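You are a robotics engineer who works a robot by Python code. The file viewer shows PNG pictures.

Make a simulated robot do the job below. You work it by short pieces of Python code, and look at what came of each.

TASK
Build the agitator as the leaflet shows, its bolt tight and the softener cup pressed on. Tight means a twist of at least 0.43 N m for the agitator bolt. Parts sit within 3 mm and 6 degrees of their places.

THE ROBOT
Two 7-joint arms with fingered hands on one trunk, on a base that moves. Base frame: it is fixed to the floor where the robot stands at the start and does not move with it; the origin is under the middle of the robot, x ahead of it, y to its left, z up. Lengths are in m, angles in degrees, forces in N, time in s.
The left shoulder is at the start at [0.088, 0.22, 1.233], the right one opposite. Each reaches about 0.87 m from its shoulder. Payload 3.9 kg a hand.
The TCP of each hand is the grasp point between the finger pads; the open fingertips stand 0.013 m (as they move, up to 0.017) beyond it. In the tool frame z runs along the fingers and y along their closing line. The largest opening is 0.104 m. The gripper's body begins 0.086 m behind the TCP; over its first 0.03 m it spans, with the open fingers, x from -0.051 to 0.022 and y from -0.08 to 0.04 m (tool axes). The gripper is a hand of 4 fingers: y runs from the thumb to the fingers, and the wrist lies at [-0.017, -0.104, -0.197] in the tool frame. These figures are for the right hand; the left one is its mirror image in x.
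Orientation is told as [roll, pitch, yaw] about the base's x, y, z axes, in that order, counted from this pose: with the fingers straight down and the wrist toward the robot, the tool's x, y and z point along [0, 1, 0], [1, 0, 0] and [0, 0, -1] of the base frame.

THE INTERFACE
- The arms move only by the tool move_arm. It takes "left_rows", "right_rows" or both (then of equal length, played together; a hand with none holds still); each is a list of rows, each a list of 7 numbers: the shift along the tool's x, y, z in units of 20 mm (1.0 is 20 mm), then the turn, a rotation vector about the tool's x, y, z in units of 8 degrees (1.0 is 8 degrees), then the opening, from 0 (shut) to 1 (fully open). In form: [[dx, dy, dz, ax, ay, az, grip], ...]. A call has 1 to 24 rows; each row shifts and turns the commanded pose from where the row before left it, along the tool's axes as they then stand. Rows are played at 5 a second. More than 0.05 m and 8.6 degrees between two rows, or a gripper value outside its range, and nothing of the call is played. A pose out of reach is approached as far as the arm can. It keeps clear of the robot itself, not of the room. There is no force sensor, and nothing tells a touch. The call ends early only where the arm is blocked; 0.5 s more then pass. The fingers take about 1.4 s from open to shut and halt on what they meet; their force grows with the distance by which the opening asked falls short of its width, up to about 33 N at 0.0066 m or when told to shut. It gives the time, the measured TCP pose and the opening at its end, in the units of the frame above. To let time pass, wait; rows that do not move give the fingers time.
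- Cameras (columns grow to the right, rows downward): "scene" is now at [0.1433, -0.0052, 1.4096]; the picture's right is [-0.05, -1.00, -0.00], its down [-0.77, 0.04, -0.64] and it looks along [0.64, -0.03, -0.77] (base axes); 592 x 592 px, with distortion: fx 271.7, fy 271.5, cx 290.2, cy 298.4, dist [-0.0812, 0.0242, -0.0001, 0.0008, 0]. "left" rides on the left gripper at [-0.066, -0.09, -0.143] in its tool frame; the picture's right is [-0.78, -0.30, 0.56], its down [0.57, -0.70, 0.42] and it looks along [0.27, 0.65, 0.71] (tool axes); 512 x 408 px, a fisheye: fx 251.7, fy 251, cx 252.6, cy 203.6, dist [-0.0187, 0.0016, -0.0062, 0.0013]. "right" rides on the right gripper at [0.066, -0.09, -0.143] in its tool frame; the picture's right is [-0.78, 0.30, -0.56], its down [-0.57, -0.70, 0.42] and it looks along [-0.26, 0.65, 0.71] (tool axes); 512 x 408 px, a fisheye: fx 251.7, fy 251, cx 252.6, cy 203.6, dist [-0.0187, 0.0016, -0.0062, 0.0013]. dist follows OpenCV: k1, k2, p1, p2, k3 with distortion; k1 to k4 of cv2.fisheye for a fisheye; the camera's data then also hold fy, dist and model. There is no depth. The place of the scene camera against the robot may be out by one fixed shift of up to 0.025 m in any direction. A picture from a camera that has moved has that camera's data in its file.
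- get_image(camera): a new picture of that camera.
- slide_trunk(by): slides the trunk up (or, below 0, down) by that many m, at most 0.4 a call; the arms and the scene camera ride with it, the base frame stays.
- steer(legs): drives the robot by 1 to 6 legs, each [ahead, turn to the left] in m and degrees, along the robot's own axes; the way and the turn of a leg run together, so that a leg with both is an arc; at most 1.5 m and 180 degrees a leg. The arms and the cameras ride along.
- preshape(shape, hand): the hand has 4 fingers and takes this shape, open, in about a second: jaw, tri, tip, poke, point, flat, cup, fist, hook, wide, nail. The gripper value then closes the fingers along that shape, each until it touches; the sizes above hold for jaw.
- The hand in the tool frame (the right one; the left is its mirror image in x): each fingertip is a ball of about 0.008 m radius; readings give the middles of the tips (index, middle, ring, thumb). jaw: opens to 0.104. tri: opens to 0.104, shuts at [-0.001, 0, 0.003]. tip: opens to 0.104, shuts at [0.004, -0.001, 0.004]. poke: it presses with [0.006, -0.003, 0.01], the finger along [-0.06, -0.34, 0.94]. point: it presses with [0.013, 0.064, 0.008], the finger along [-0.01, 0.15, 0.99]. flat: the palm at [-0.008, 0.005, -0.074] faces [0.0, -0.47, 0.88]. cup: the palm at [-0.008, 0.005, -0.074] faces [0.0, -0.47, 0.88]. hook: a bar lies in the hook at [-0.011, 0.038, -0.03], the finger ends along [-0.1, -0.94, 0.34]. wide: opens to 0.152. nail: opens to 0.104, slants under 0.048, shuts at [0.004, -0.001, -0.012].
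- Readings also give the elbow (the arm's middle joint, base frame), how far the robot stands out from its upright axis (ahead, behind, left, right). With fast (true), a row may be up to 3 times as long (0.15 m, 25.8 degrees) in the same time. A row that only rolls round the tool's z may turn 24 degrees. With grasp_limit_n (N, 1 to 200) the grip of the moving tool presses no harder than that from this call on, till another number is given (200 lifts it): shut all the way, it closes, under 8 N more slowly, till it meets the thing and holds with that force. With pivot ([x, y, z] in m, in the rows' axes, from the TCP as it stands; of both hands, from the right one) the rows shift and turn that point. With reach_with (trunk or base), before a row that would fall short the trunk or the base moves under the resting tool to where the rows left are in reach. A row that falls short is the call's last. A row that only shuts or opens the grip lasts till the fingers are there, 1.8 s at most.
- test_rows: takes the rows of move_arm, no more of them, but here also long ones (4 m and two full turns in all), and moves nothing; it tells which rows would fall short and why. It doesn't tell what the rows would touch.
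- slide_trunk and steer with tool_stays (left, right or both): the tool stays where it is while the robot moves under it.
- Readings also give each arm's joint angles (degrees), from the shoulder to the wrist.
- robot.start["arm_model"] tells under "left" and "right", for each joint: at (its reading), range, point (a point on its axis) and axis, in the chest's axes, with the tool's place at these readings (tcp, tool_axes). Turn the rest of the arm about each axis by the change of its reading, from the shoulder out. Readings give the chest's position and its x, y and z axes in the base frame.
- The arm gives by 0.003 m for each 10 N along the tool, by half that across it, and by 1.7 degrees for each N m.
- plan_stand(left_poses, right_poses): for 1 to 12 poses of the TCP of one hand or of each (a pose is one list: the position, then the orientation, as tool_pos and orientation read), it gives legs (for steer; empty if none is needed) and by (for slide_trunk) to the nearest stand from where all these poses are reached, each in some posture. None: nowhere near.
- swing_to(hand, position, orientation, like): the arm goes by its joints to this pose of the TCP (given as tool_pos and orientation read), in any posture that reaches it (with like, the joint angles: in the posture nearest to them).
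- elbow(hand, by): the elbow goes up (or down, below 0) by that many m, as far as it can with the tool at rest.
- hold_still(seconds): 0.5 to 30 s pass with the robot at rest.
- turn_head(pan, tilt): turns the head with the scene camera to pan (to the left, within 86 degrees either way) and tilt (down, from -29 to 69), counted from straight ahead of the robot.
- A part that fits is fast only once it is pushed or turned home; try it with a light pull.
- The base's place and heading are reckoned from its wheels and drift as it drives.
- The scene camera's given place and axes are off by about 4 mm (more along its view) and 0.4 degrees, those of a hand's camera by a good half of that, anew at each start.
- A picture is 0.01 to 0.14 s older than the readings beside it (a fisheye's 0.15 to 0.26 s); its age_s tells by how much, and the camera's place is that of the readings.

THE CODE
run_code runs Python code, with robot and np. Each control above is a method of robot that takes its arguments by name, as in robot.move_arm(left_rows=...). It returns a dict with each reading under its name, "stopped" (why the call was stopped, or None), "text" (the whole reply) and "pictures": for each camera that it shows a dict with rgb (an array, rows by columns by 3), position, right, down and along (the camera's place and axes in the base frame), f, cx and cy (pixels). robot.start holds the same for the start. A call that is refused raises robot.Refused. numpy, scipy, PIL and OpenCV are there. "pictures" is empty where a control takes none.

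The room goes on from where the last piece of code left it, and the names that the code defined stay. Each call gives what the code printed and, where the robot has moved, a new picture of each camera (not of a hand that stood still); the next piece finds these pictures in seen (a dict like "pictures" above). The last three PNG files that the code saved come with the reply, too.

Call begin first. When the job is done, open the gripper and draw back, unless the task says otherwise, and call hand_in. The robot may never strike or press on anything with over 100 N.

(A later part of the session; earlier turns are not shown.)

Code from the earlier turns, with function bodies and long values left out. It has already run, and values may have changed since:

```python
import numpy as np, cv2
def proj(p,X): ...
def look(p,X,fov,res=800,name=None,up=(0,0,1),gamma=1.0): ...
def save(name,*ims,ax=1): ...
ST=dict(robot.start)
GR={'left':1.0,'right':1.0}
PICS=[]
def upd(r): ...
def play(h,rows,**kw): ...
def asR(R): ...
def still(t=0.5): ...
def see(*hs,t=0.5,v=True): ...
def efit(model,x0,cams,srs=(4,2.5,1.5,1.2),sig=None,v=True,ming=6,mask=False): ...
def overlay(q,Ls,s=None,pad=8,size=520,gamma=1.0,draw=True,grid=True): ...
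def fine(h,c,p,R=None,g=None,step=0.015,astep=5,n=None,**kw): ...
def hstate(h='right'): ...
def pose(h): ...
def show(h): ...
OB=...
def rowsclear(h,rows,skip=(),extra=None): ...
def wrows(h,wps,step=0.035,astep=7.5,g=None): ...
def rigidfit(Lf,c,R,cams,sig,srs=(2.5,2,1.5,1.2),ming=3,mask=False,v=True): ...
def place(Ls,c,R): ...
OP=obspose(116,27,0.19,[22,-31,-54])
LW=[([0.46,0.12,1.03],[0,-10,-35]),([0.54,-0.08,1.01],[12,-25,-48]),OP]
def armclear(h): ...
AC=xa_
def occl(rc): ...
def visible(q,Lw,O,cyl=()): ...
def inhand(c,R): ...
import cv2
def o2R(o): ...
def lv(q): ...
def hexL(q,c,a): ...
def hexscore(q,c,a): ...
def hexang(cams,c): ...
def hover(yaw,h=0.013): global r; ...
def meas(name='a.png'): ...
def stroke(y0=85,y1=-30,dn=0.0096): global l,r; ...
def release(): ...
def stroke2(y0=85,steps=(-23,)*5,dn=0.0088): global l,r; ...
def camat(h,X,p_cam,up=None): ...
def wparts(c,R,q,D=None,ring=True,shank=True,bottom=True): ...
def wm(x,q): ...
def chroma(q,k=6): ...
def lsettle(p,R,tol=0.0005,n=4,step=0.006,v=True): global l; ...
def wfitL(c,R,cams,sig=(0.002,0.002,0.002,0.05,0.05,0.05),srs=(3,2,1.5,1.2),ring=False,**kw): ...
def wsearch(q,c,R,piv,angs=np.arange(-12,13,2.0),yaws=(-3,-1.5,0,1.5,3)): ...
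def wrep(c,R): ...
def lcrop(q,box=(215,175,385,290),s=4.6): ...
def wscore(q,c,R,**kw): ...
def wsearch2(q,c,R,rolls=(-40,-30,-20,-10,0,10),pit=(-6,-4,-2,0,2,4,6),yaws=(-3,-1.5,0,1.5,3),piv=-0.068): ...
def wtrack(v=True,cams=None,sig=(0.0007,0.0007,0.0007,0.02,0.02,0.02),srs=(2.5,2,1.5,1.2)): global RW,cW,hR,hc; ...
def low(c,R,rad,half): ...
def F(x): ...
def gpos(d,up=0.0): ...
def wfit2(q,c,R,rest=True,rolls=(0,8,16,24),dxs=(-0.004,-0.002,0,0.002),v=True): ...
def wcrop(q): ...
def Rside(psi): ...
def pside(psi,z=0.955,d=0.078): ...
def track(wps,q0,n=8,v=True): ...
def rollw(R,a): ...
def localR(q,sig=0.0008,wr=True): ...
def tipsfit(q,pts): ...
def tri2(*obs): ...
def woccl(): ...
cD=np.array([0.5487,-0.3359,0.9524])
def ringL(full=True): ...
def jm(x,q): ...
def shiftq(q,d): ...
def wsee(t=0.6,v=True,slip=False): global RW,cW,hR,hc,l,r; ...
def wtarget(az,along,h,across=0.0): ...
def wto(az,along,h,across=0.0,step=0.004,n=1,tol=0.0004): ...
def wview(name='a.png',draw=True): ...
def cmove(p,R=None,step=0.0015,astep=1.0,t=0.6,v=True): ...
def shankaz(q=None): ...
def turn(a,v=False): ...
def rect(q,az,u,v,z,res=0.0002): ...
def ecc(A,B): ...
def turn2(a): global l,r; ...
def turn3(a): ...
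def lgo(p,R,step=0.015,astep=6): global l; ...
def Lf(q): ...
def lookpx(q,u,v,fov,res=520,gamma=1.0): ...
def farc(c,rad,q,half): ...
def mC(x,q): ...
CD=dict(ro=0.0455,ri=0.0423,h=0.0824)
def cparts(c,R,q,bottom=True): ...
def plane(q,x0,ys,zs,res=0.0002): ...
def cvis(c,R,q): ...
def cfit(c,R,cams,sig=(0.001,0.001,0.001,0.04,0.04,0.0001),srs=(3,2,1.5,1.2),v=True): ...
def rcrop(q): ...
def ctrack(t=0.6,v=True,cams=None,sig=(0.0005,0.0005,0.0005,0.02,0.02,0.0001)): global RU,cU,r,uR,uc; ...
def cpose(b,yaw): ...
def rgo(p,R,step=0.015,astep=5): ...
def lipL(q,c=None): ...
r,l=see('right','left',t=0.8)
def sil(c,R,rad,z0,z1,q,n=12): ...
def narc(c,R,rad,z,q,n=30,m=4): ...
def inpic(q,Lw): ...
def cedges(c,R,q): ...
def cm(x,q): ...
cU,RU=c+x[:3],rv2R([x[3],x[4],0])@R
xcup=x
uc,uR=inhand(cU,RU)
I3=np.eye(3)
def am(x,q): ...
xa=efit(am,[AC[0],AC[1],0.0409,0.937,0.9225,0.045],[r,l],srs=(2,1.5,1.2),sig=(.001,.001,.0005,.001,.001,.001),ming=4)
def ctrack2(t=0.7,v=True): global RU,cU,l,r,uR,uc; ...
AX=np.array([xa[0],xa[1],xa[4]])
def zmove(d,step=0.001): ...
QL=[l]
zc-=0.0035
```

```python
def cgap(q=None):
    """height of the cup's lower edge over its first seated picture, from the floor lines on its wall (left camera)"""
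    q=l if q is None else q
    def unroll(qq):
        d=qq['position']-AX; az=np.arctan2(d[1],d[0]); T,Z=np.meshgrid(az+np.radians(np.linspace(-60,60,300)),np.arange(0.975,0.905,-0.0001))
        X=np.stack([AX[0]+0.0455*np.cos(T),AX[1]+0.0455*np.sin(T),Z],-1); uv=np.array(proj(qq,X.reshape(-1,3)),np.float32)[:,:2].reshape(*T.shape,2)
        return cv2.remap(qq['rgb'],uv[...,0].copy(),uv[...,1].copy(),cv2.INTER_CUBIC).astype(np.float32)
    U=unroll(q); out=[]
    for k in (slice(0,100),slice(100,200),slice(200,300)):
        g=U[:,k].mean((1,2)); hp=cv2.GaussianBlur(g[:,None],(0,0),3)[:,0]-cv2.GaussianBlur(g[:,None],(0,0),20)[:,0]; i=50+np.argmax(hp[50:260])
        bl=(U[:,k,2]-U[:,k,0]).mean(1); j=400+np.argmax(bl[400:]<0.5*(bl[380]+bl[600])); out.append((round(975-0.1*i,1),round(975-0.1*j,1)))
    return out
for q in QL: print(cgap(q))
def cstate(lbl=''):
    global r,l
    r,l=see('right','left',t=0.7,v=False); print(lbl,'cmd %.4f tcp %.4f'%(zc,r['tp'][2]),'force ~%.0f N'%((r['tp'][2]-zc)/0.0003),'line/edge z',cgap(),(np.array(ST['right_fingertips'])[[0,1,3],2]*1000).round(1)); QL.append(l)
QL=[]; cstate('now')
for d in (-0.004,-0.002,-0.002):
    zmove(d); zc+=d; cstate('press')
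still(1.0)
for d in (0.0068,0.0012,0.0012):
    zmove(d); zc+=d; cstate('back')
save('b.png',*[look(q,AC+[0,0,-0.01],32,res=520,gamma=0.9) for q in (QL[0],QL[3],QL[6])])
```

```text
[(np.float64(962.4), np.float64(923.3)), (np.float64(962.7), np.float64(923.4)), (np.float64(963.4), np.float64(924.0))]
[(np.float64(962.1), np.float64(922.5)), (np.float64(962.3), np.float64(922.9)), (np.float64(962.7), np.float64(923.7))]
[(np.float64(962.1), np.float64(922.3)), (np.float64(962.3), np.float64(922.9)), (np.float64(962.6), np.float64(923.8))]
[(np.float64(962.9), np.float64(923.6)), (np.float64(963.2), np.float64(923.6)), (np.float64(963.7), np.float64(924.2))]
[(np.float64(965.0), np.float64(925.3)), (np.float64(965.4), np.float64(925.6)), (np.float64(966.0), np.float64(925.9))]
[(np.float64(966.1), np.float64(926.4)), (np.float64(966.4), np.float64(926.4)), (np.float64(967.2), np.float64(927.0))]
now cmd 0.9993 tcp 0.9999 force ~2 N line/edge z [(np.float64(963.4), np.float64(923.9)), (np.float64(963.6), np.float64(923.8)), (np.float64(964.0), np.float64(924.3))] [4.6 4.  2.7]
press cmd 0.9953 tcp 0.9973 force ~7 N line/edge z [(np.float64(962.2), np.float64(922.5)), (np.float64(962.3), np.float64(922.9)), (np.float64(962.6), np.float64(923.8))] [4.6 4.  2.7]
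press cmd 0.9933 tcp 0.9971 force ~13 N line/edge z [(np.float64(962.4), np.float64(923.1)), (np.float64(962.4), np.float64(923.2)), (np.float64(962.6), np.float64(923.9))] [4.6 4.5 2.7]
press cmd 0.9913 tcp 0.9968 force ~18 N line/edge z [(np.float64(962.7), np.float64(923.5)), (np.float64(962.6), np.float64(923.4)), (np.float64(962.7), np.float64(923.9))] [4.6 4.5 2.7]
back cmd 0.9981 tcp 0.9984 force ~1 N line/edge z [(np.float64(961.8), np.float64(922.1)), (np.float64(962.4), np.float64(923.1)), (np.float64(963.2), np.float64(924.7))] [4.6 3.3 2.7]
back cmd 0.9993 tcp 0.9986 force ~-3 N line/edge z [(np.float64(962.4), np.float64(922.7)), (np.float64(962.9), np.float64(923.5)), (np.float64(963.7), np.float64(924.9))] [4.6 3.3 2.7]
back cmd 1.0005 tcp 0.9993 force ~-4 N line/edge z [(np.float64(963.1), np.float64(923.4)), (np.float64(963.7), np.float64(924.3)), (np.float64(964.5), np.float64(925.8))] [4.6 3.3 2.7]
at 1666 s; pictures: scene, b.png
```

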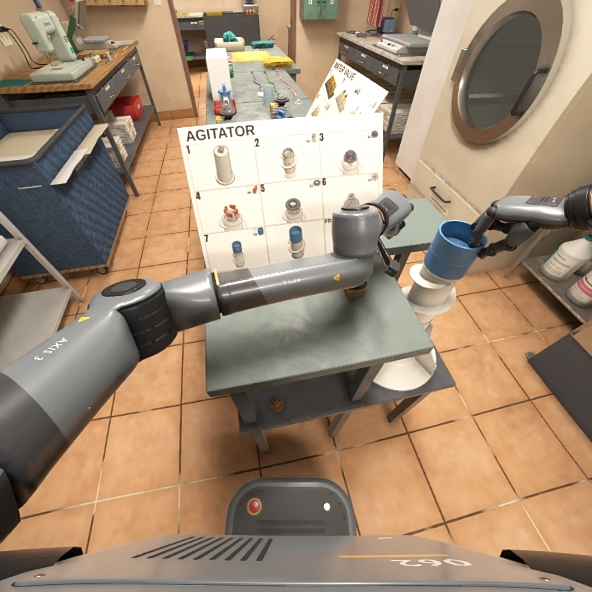

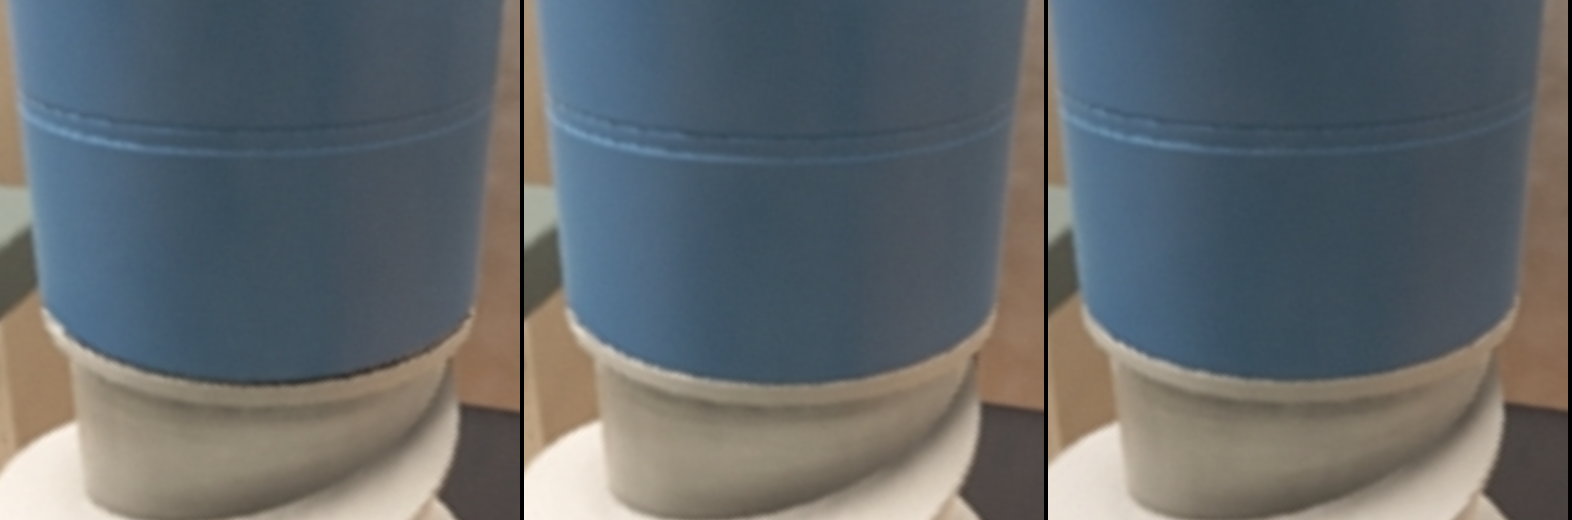

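```python
zmove(-0.003); zc-=0.003; cstate('down')
zmove(-0.0065); zc-=0.0065; cstate('press')
zmove(0.0058); zc+=0.0058; cstate('ease')
play('right',[[0,0,0,0,0,0,g] for g in (0.04,0.08,0.12,0.16,0.2)]); GR['right']=0.2; still(0.6); hstate()
zmove(0.03,0.005); zc+=0.03; cstate('clear'); zmove(0.03,0.01)
r,l=see('right','left')
CU2=np.array([AX[0],AX[1],0.9229+CD['h']])
def cedges2(c,R,q):
    Ls=sil(c,R,CD['ro'],-0.004,-CD['h']+0.005,q,20)
    if q['cam']=='right' or q['position'][2]>c[2]+0.03:
        t=np.linspace(0,2*np.pi,70); m=(CD['ro']+CD['ri'])/2; Ls.append(np.c_[m*np.cos(t),m*np.sin(t),np.zeros(70)])
    Ls.append(narc(c,R,CD['ro'],-CD['h'],q,40)); O=occl(r)
    Lw=visible(q,place(Ls,c,R),(O[0],O[1]+0.004))
    return [(L-c)@R for L in (inpic(q,Lw) if q['cam']!='scene' else Lw)]
cU,RU=rigidfit(lambda q:cedges2(CU2,I3,q),CU2,I3,[r,l],(0.001,0.001,0.001,0.02,0.02,0.0001),srs=(3,2,1.5,1.2)); b=cU-CD['h']*RU[:,2]
print('cup bottom',b.round(4),'off post axis mm',((b-cD)[:2]*1000).round(2),'tilt',np.degrees(RU[:2,2]).round(2))
save('a.png',*[overlay(q,place(cedges2(cU,RU,q),cU,RU),size=780,gamma=0.9,pad=25) for q in (r,l)])
save('b.png',*[look(q,AC+[0,0,-0.02],36,res=780,gamma=0.9) for q in (QL[0],l)])
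```

```text
down cmd 0.9975 tcp 0.9980 force ~2 N line/edge z [(np.float64(962.5), np.float64(923.0)), (np.float64(962.8), np.float64(923.4)), (np.float64(963.2), np.float64(924.2))] [4.6 3.3 2.7]
press cmd 0.9910 tcp 0.9972 force ~21 N line/edge z [(np.float64(962.2), np.float64(922.8)), (np.float64(962.4), np.float64(923.0)), (np.float64(962.6), np.float64(923.6))] [4.6 3.3 2.7]
ease cmd 0.9968 tcp 0.9978 force ~3 N line/edge z [(np.float64(962.4), np.float64(923.0)), (np.float64(962.5), np.float64(923.0)), (np.float64(962.7), np.float64(923.4))] [4.6 3.3 2.7]
t 1675.3 gap 0.0187 tips mm [[8.2, 18.4, 4.3], [-11.1, 18.4, 4.7], [-29.7, -6.5, -53.9], [-0.5, -19.2, 2.1]]
clear cmd 1.0268 tcp 1.0273 force ~2 N line/edge z [(np.float64(962.8), np.float64(923.6)), (np.float64(962.5), np.float64(923.1)), (np.float64(962.3), np.float64(922.8))] [4.3 4.7 2.1]
[right #872] n=57 res=0.07 corr mm [-0.4  1.1  0.3] yaw -0.01 sd [0.26 0.15 0.2 ] tool [ 0.5131 -0.3588  1.0574] [-0.62 -8.68 40.15]
[left #873] n=9 res=0.12 corr mm [-0.5  0.4  1.5] yaw 0.02 sd [0.33 0.11 0.1 ] tool [ 0.6419 -0.2198  0.9581] [ 21.48 -31.18 -53.89]
fit [ 0.5478 -0.3362  1.0072 -0.0031 -0.0109  0.    ] sd*1000 [0.11 0.18 0.1  3.12 1.96 0.1 ] n 157 / 174 med 0.24
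cup bottom [ 0.5488 -0.3364  0.9235] off post axis mm [ 0.06 -0.52] tilt [-0.63  0.18]
at 1679 s; pictures: scene, right, a.png, b.png
```

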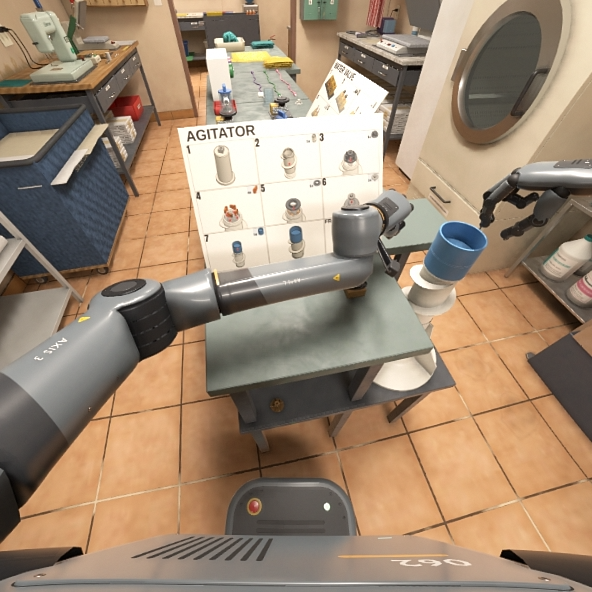

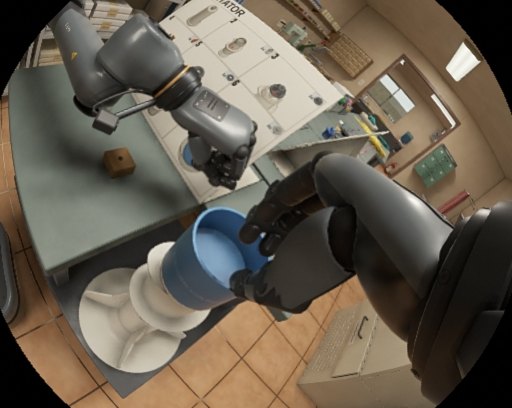

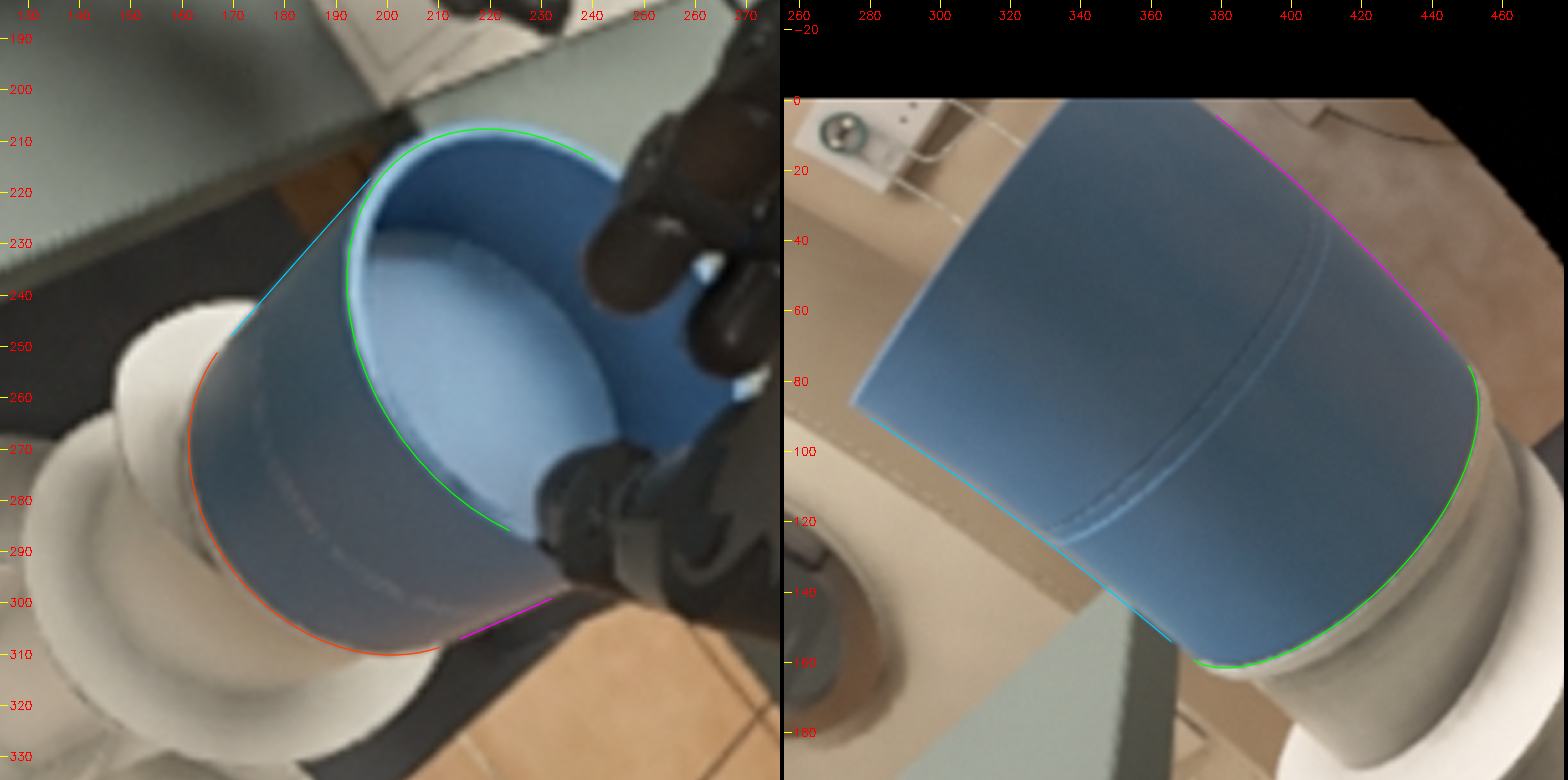

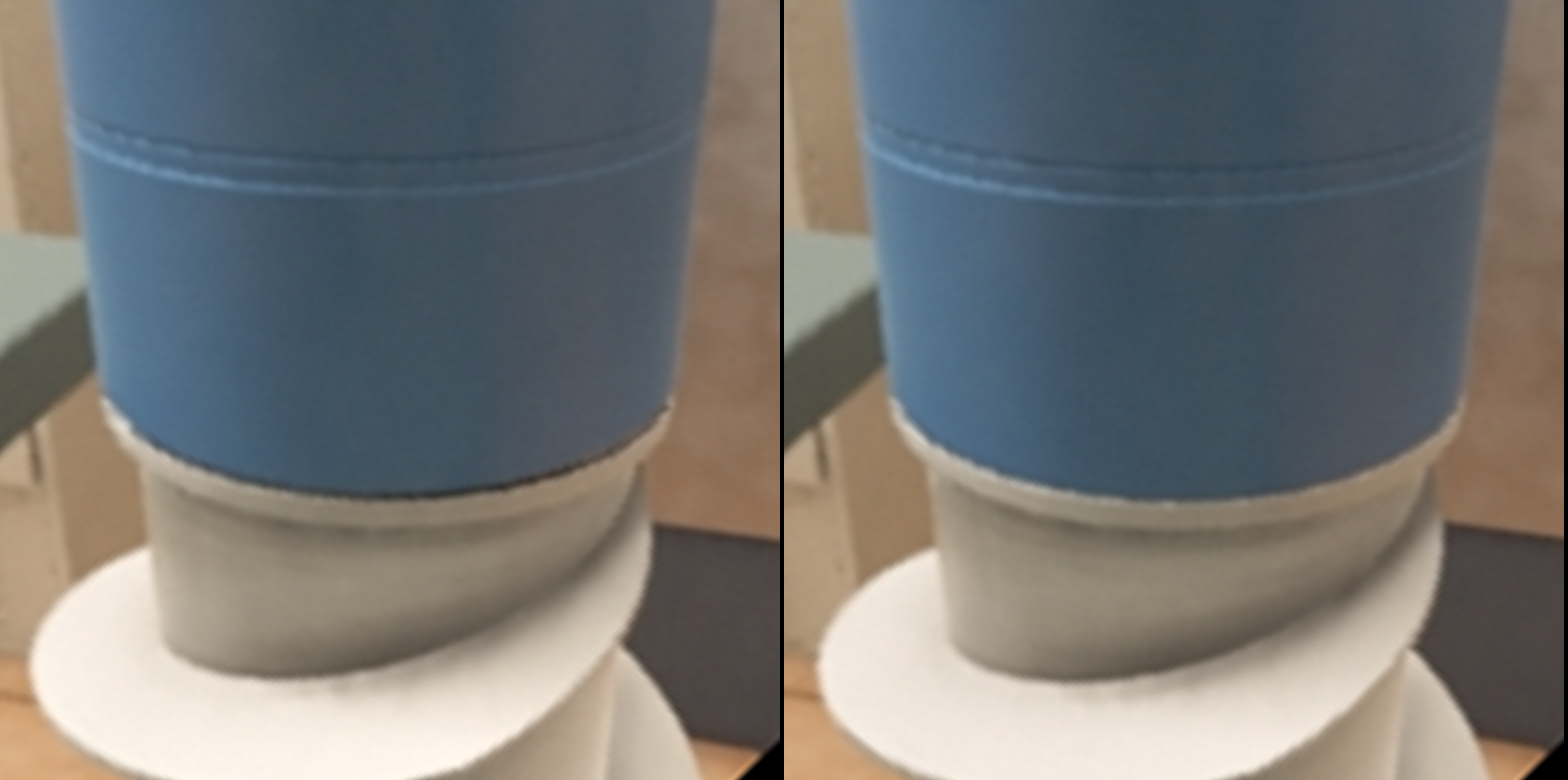

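```python
OB['cupon']=('cyl',np.array([0.5488,-0.3364]),0.047,0.9,1.008); l_fin=l
for p,R in [OP,(np.array(LW[1][0]),asR(LW[1][1])),(np.array([0.47,0.10,1.04]),o2R([0,-10,-35]))]: lgo(p,R,step=0.025)
rows=wrows('right',[([0.50,-0.40,1.09],o2R([0,-8,30])),([0.46,-0.47,1.09],o2R([0,-15,25]))],step=0.02); print(rowsclear('right',rows)); play('right',rows); show('right'); print(armclear('right'))
upd(robot.preshape(shape='jaw',hand='left')); GR['left']=1.0; upd(robot.preshape(shape='jaw',hand='right')); GR['right']=1.0
still(3.0); r,l,s=see('right','left','scene')
c2,R2=rigidfit(lambda q:cedges2(cU,RU,q),cU,RU,[r,l,s],(0.001,0.001,0.001,0.02,0.02,0.0001),srs=(2,1.5,1.2)); b=c2-CD['h']*R2[:,2]
print('cup bottom',b.round(4),'off post axis mm',((b-cD)[:2]*1000).round(2),'tilt',np.degrees(R2[:2,2]).round(2))
save('a.png',look(r,[0.549,-0.336,0.86],60,res=780,gamma=0.9),look(s,[0.549,-0.336,0.8],40,res=780,gamma=0.9))
s0=PICS[0] if isinstance(PICS,list) else None
save('b.png',robot.start['pictures']['scene']['rgb'] if 'scene' in robot.start.get('pictures',{}) else s['rgb'],s['rgb'])
```

```text
[ 0.649 -0.223  0.977] err 1.9 q [67.3, 13.0, -69.2, 75.2, 4.4, -39.2, 49.2] elb [0.3309, 0.2048, 1.0572] ('table', 0.126) {'leaflet': 0.03} [[-8.0, -4.2, -56.1], [10.7, -7.0, -55.9], [-21.1, 15.8, -19.2]]
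[ 0.539 -0.08   1.011] err 1.4 q [57.5, 43.4, -62.3, 121.2, 20.6, -56.4, 47.9] elb [0.2989, 0.359, 1.0673] ('table', 0.177) {'leaflet': 0.037} [[-8.0, -4.2, -56.1], [10.7, -7.0, -55.9], [-21.1, 15.8, -19.2]]
[0.47  0.099 1.039] err 1.7 q [47.3, 81.0, -39.2, 142.8, 62.2, -57.5, 44.9] elb [0.1801, 0.4857, 1.1571] ('leaflet', 0.268) {'leaflet': 0.11} [[-8.0, -4.2, -56.1], [10.7, -7.0, -55.9], [-21.1, 15.8, -19.2]]
{'cupon': 0.043}
right pos [ 0.4584 -0.4714  1.0885] ori [  0.1 -15.   24.4] gap 0.0187 q [113.8, 132.2, -105.8, 115.7, 121.7, -50.3, -26.1] elb [-0.017 -0.49   1.219] t 1687.7
('cupon', 0.307)
[right #877] n=111 res=0.08 corr mm [-1.1 -0.   0.9] yaw 0.0 sd [0.26 0.15 0.22] tool [ 0.4572 -0.4721  1.0898] [  0.11 -14.97  24.45]
[left #878] n=66 res=0.11 corr mm [-0.9 -0.1  0.5] yaw -0.02 sd [0.17 0.12 0.13] tool [0.4697 0.0984 1.0395] [  0.15 -10.27 -35.  ]
[scene #879] n=134 res=0.11 corr mm [-0.8  0.6  0.4] yaw -0.05 sd [0.19 0.11 0.1 ] tool [ 0.1304 -0.0007  1.3334] 
fit [ 0.5481 -0.3364  1.0063  0.0045  0.0089  0.    ] sd*1000 [0.13 0.11 0.11 2.17 2.09 0.1 ] n 372 / 438 med 0.33
cup bottom [ 0.5483 -0.3363  0.9227] off post axis mm [-0.44 -0.37] tilt [-0.12 -0.08]
at 1695 s; pictures: scene, right, left, a.png, b.png
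```

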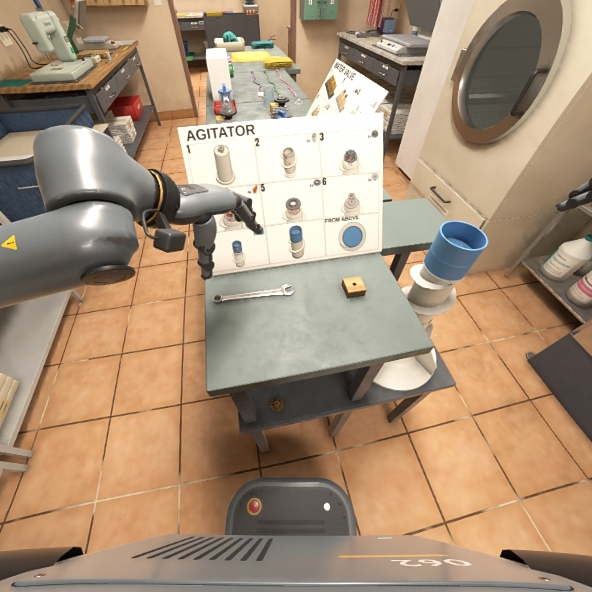

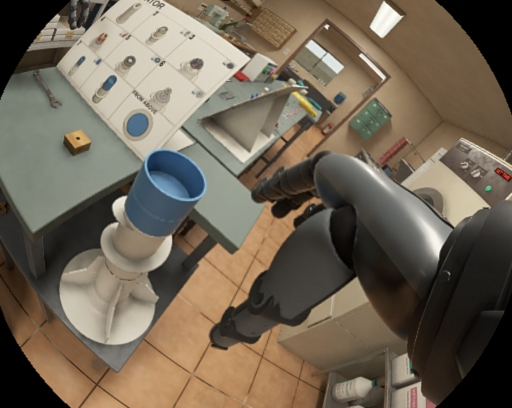

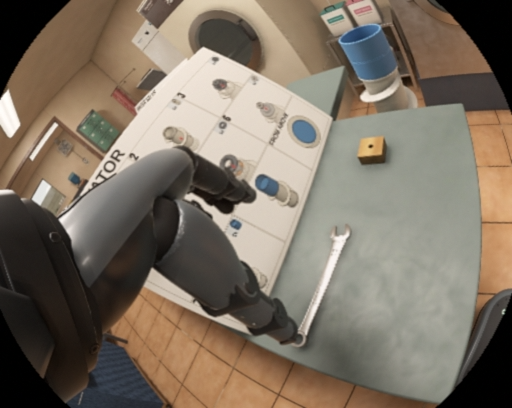

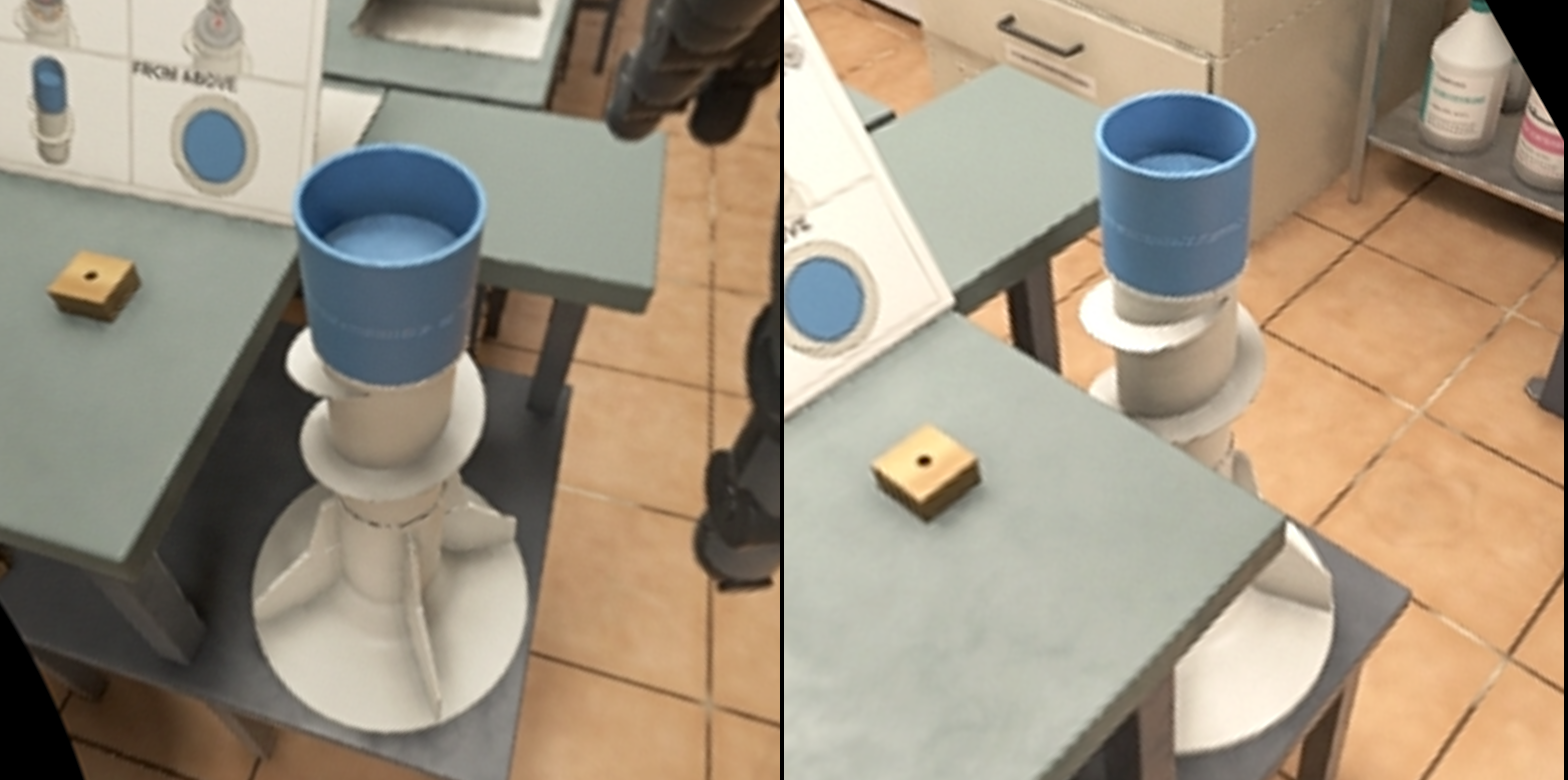

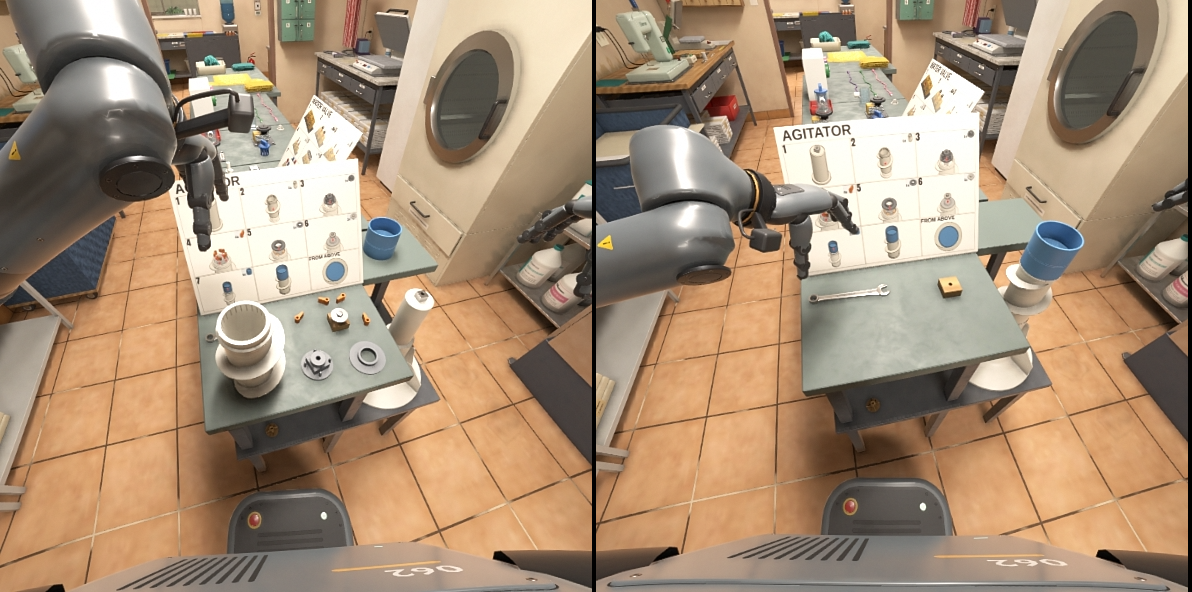

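Request:
hand_in()

```text
Handed in.
```

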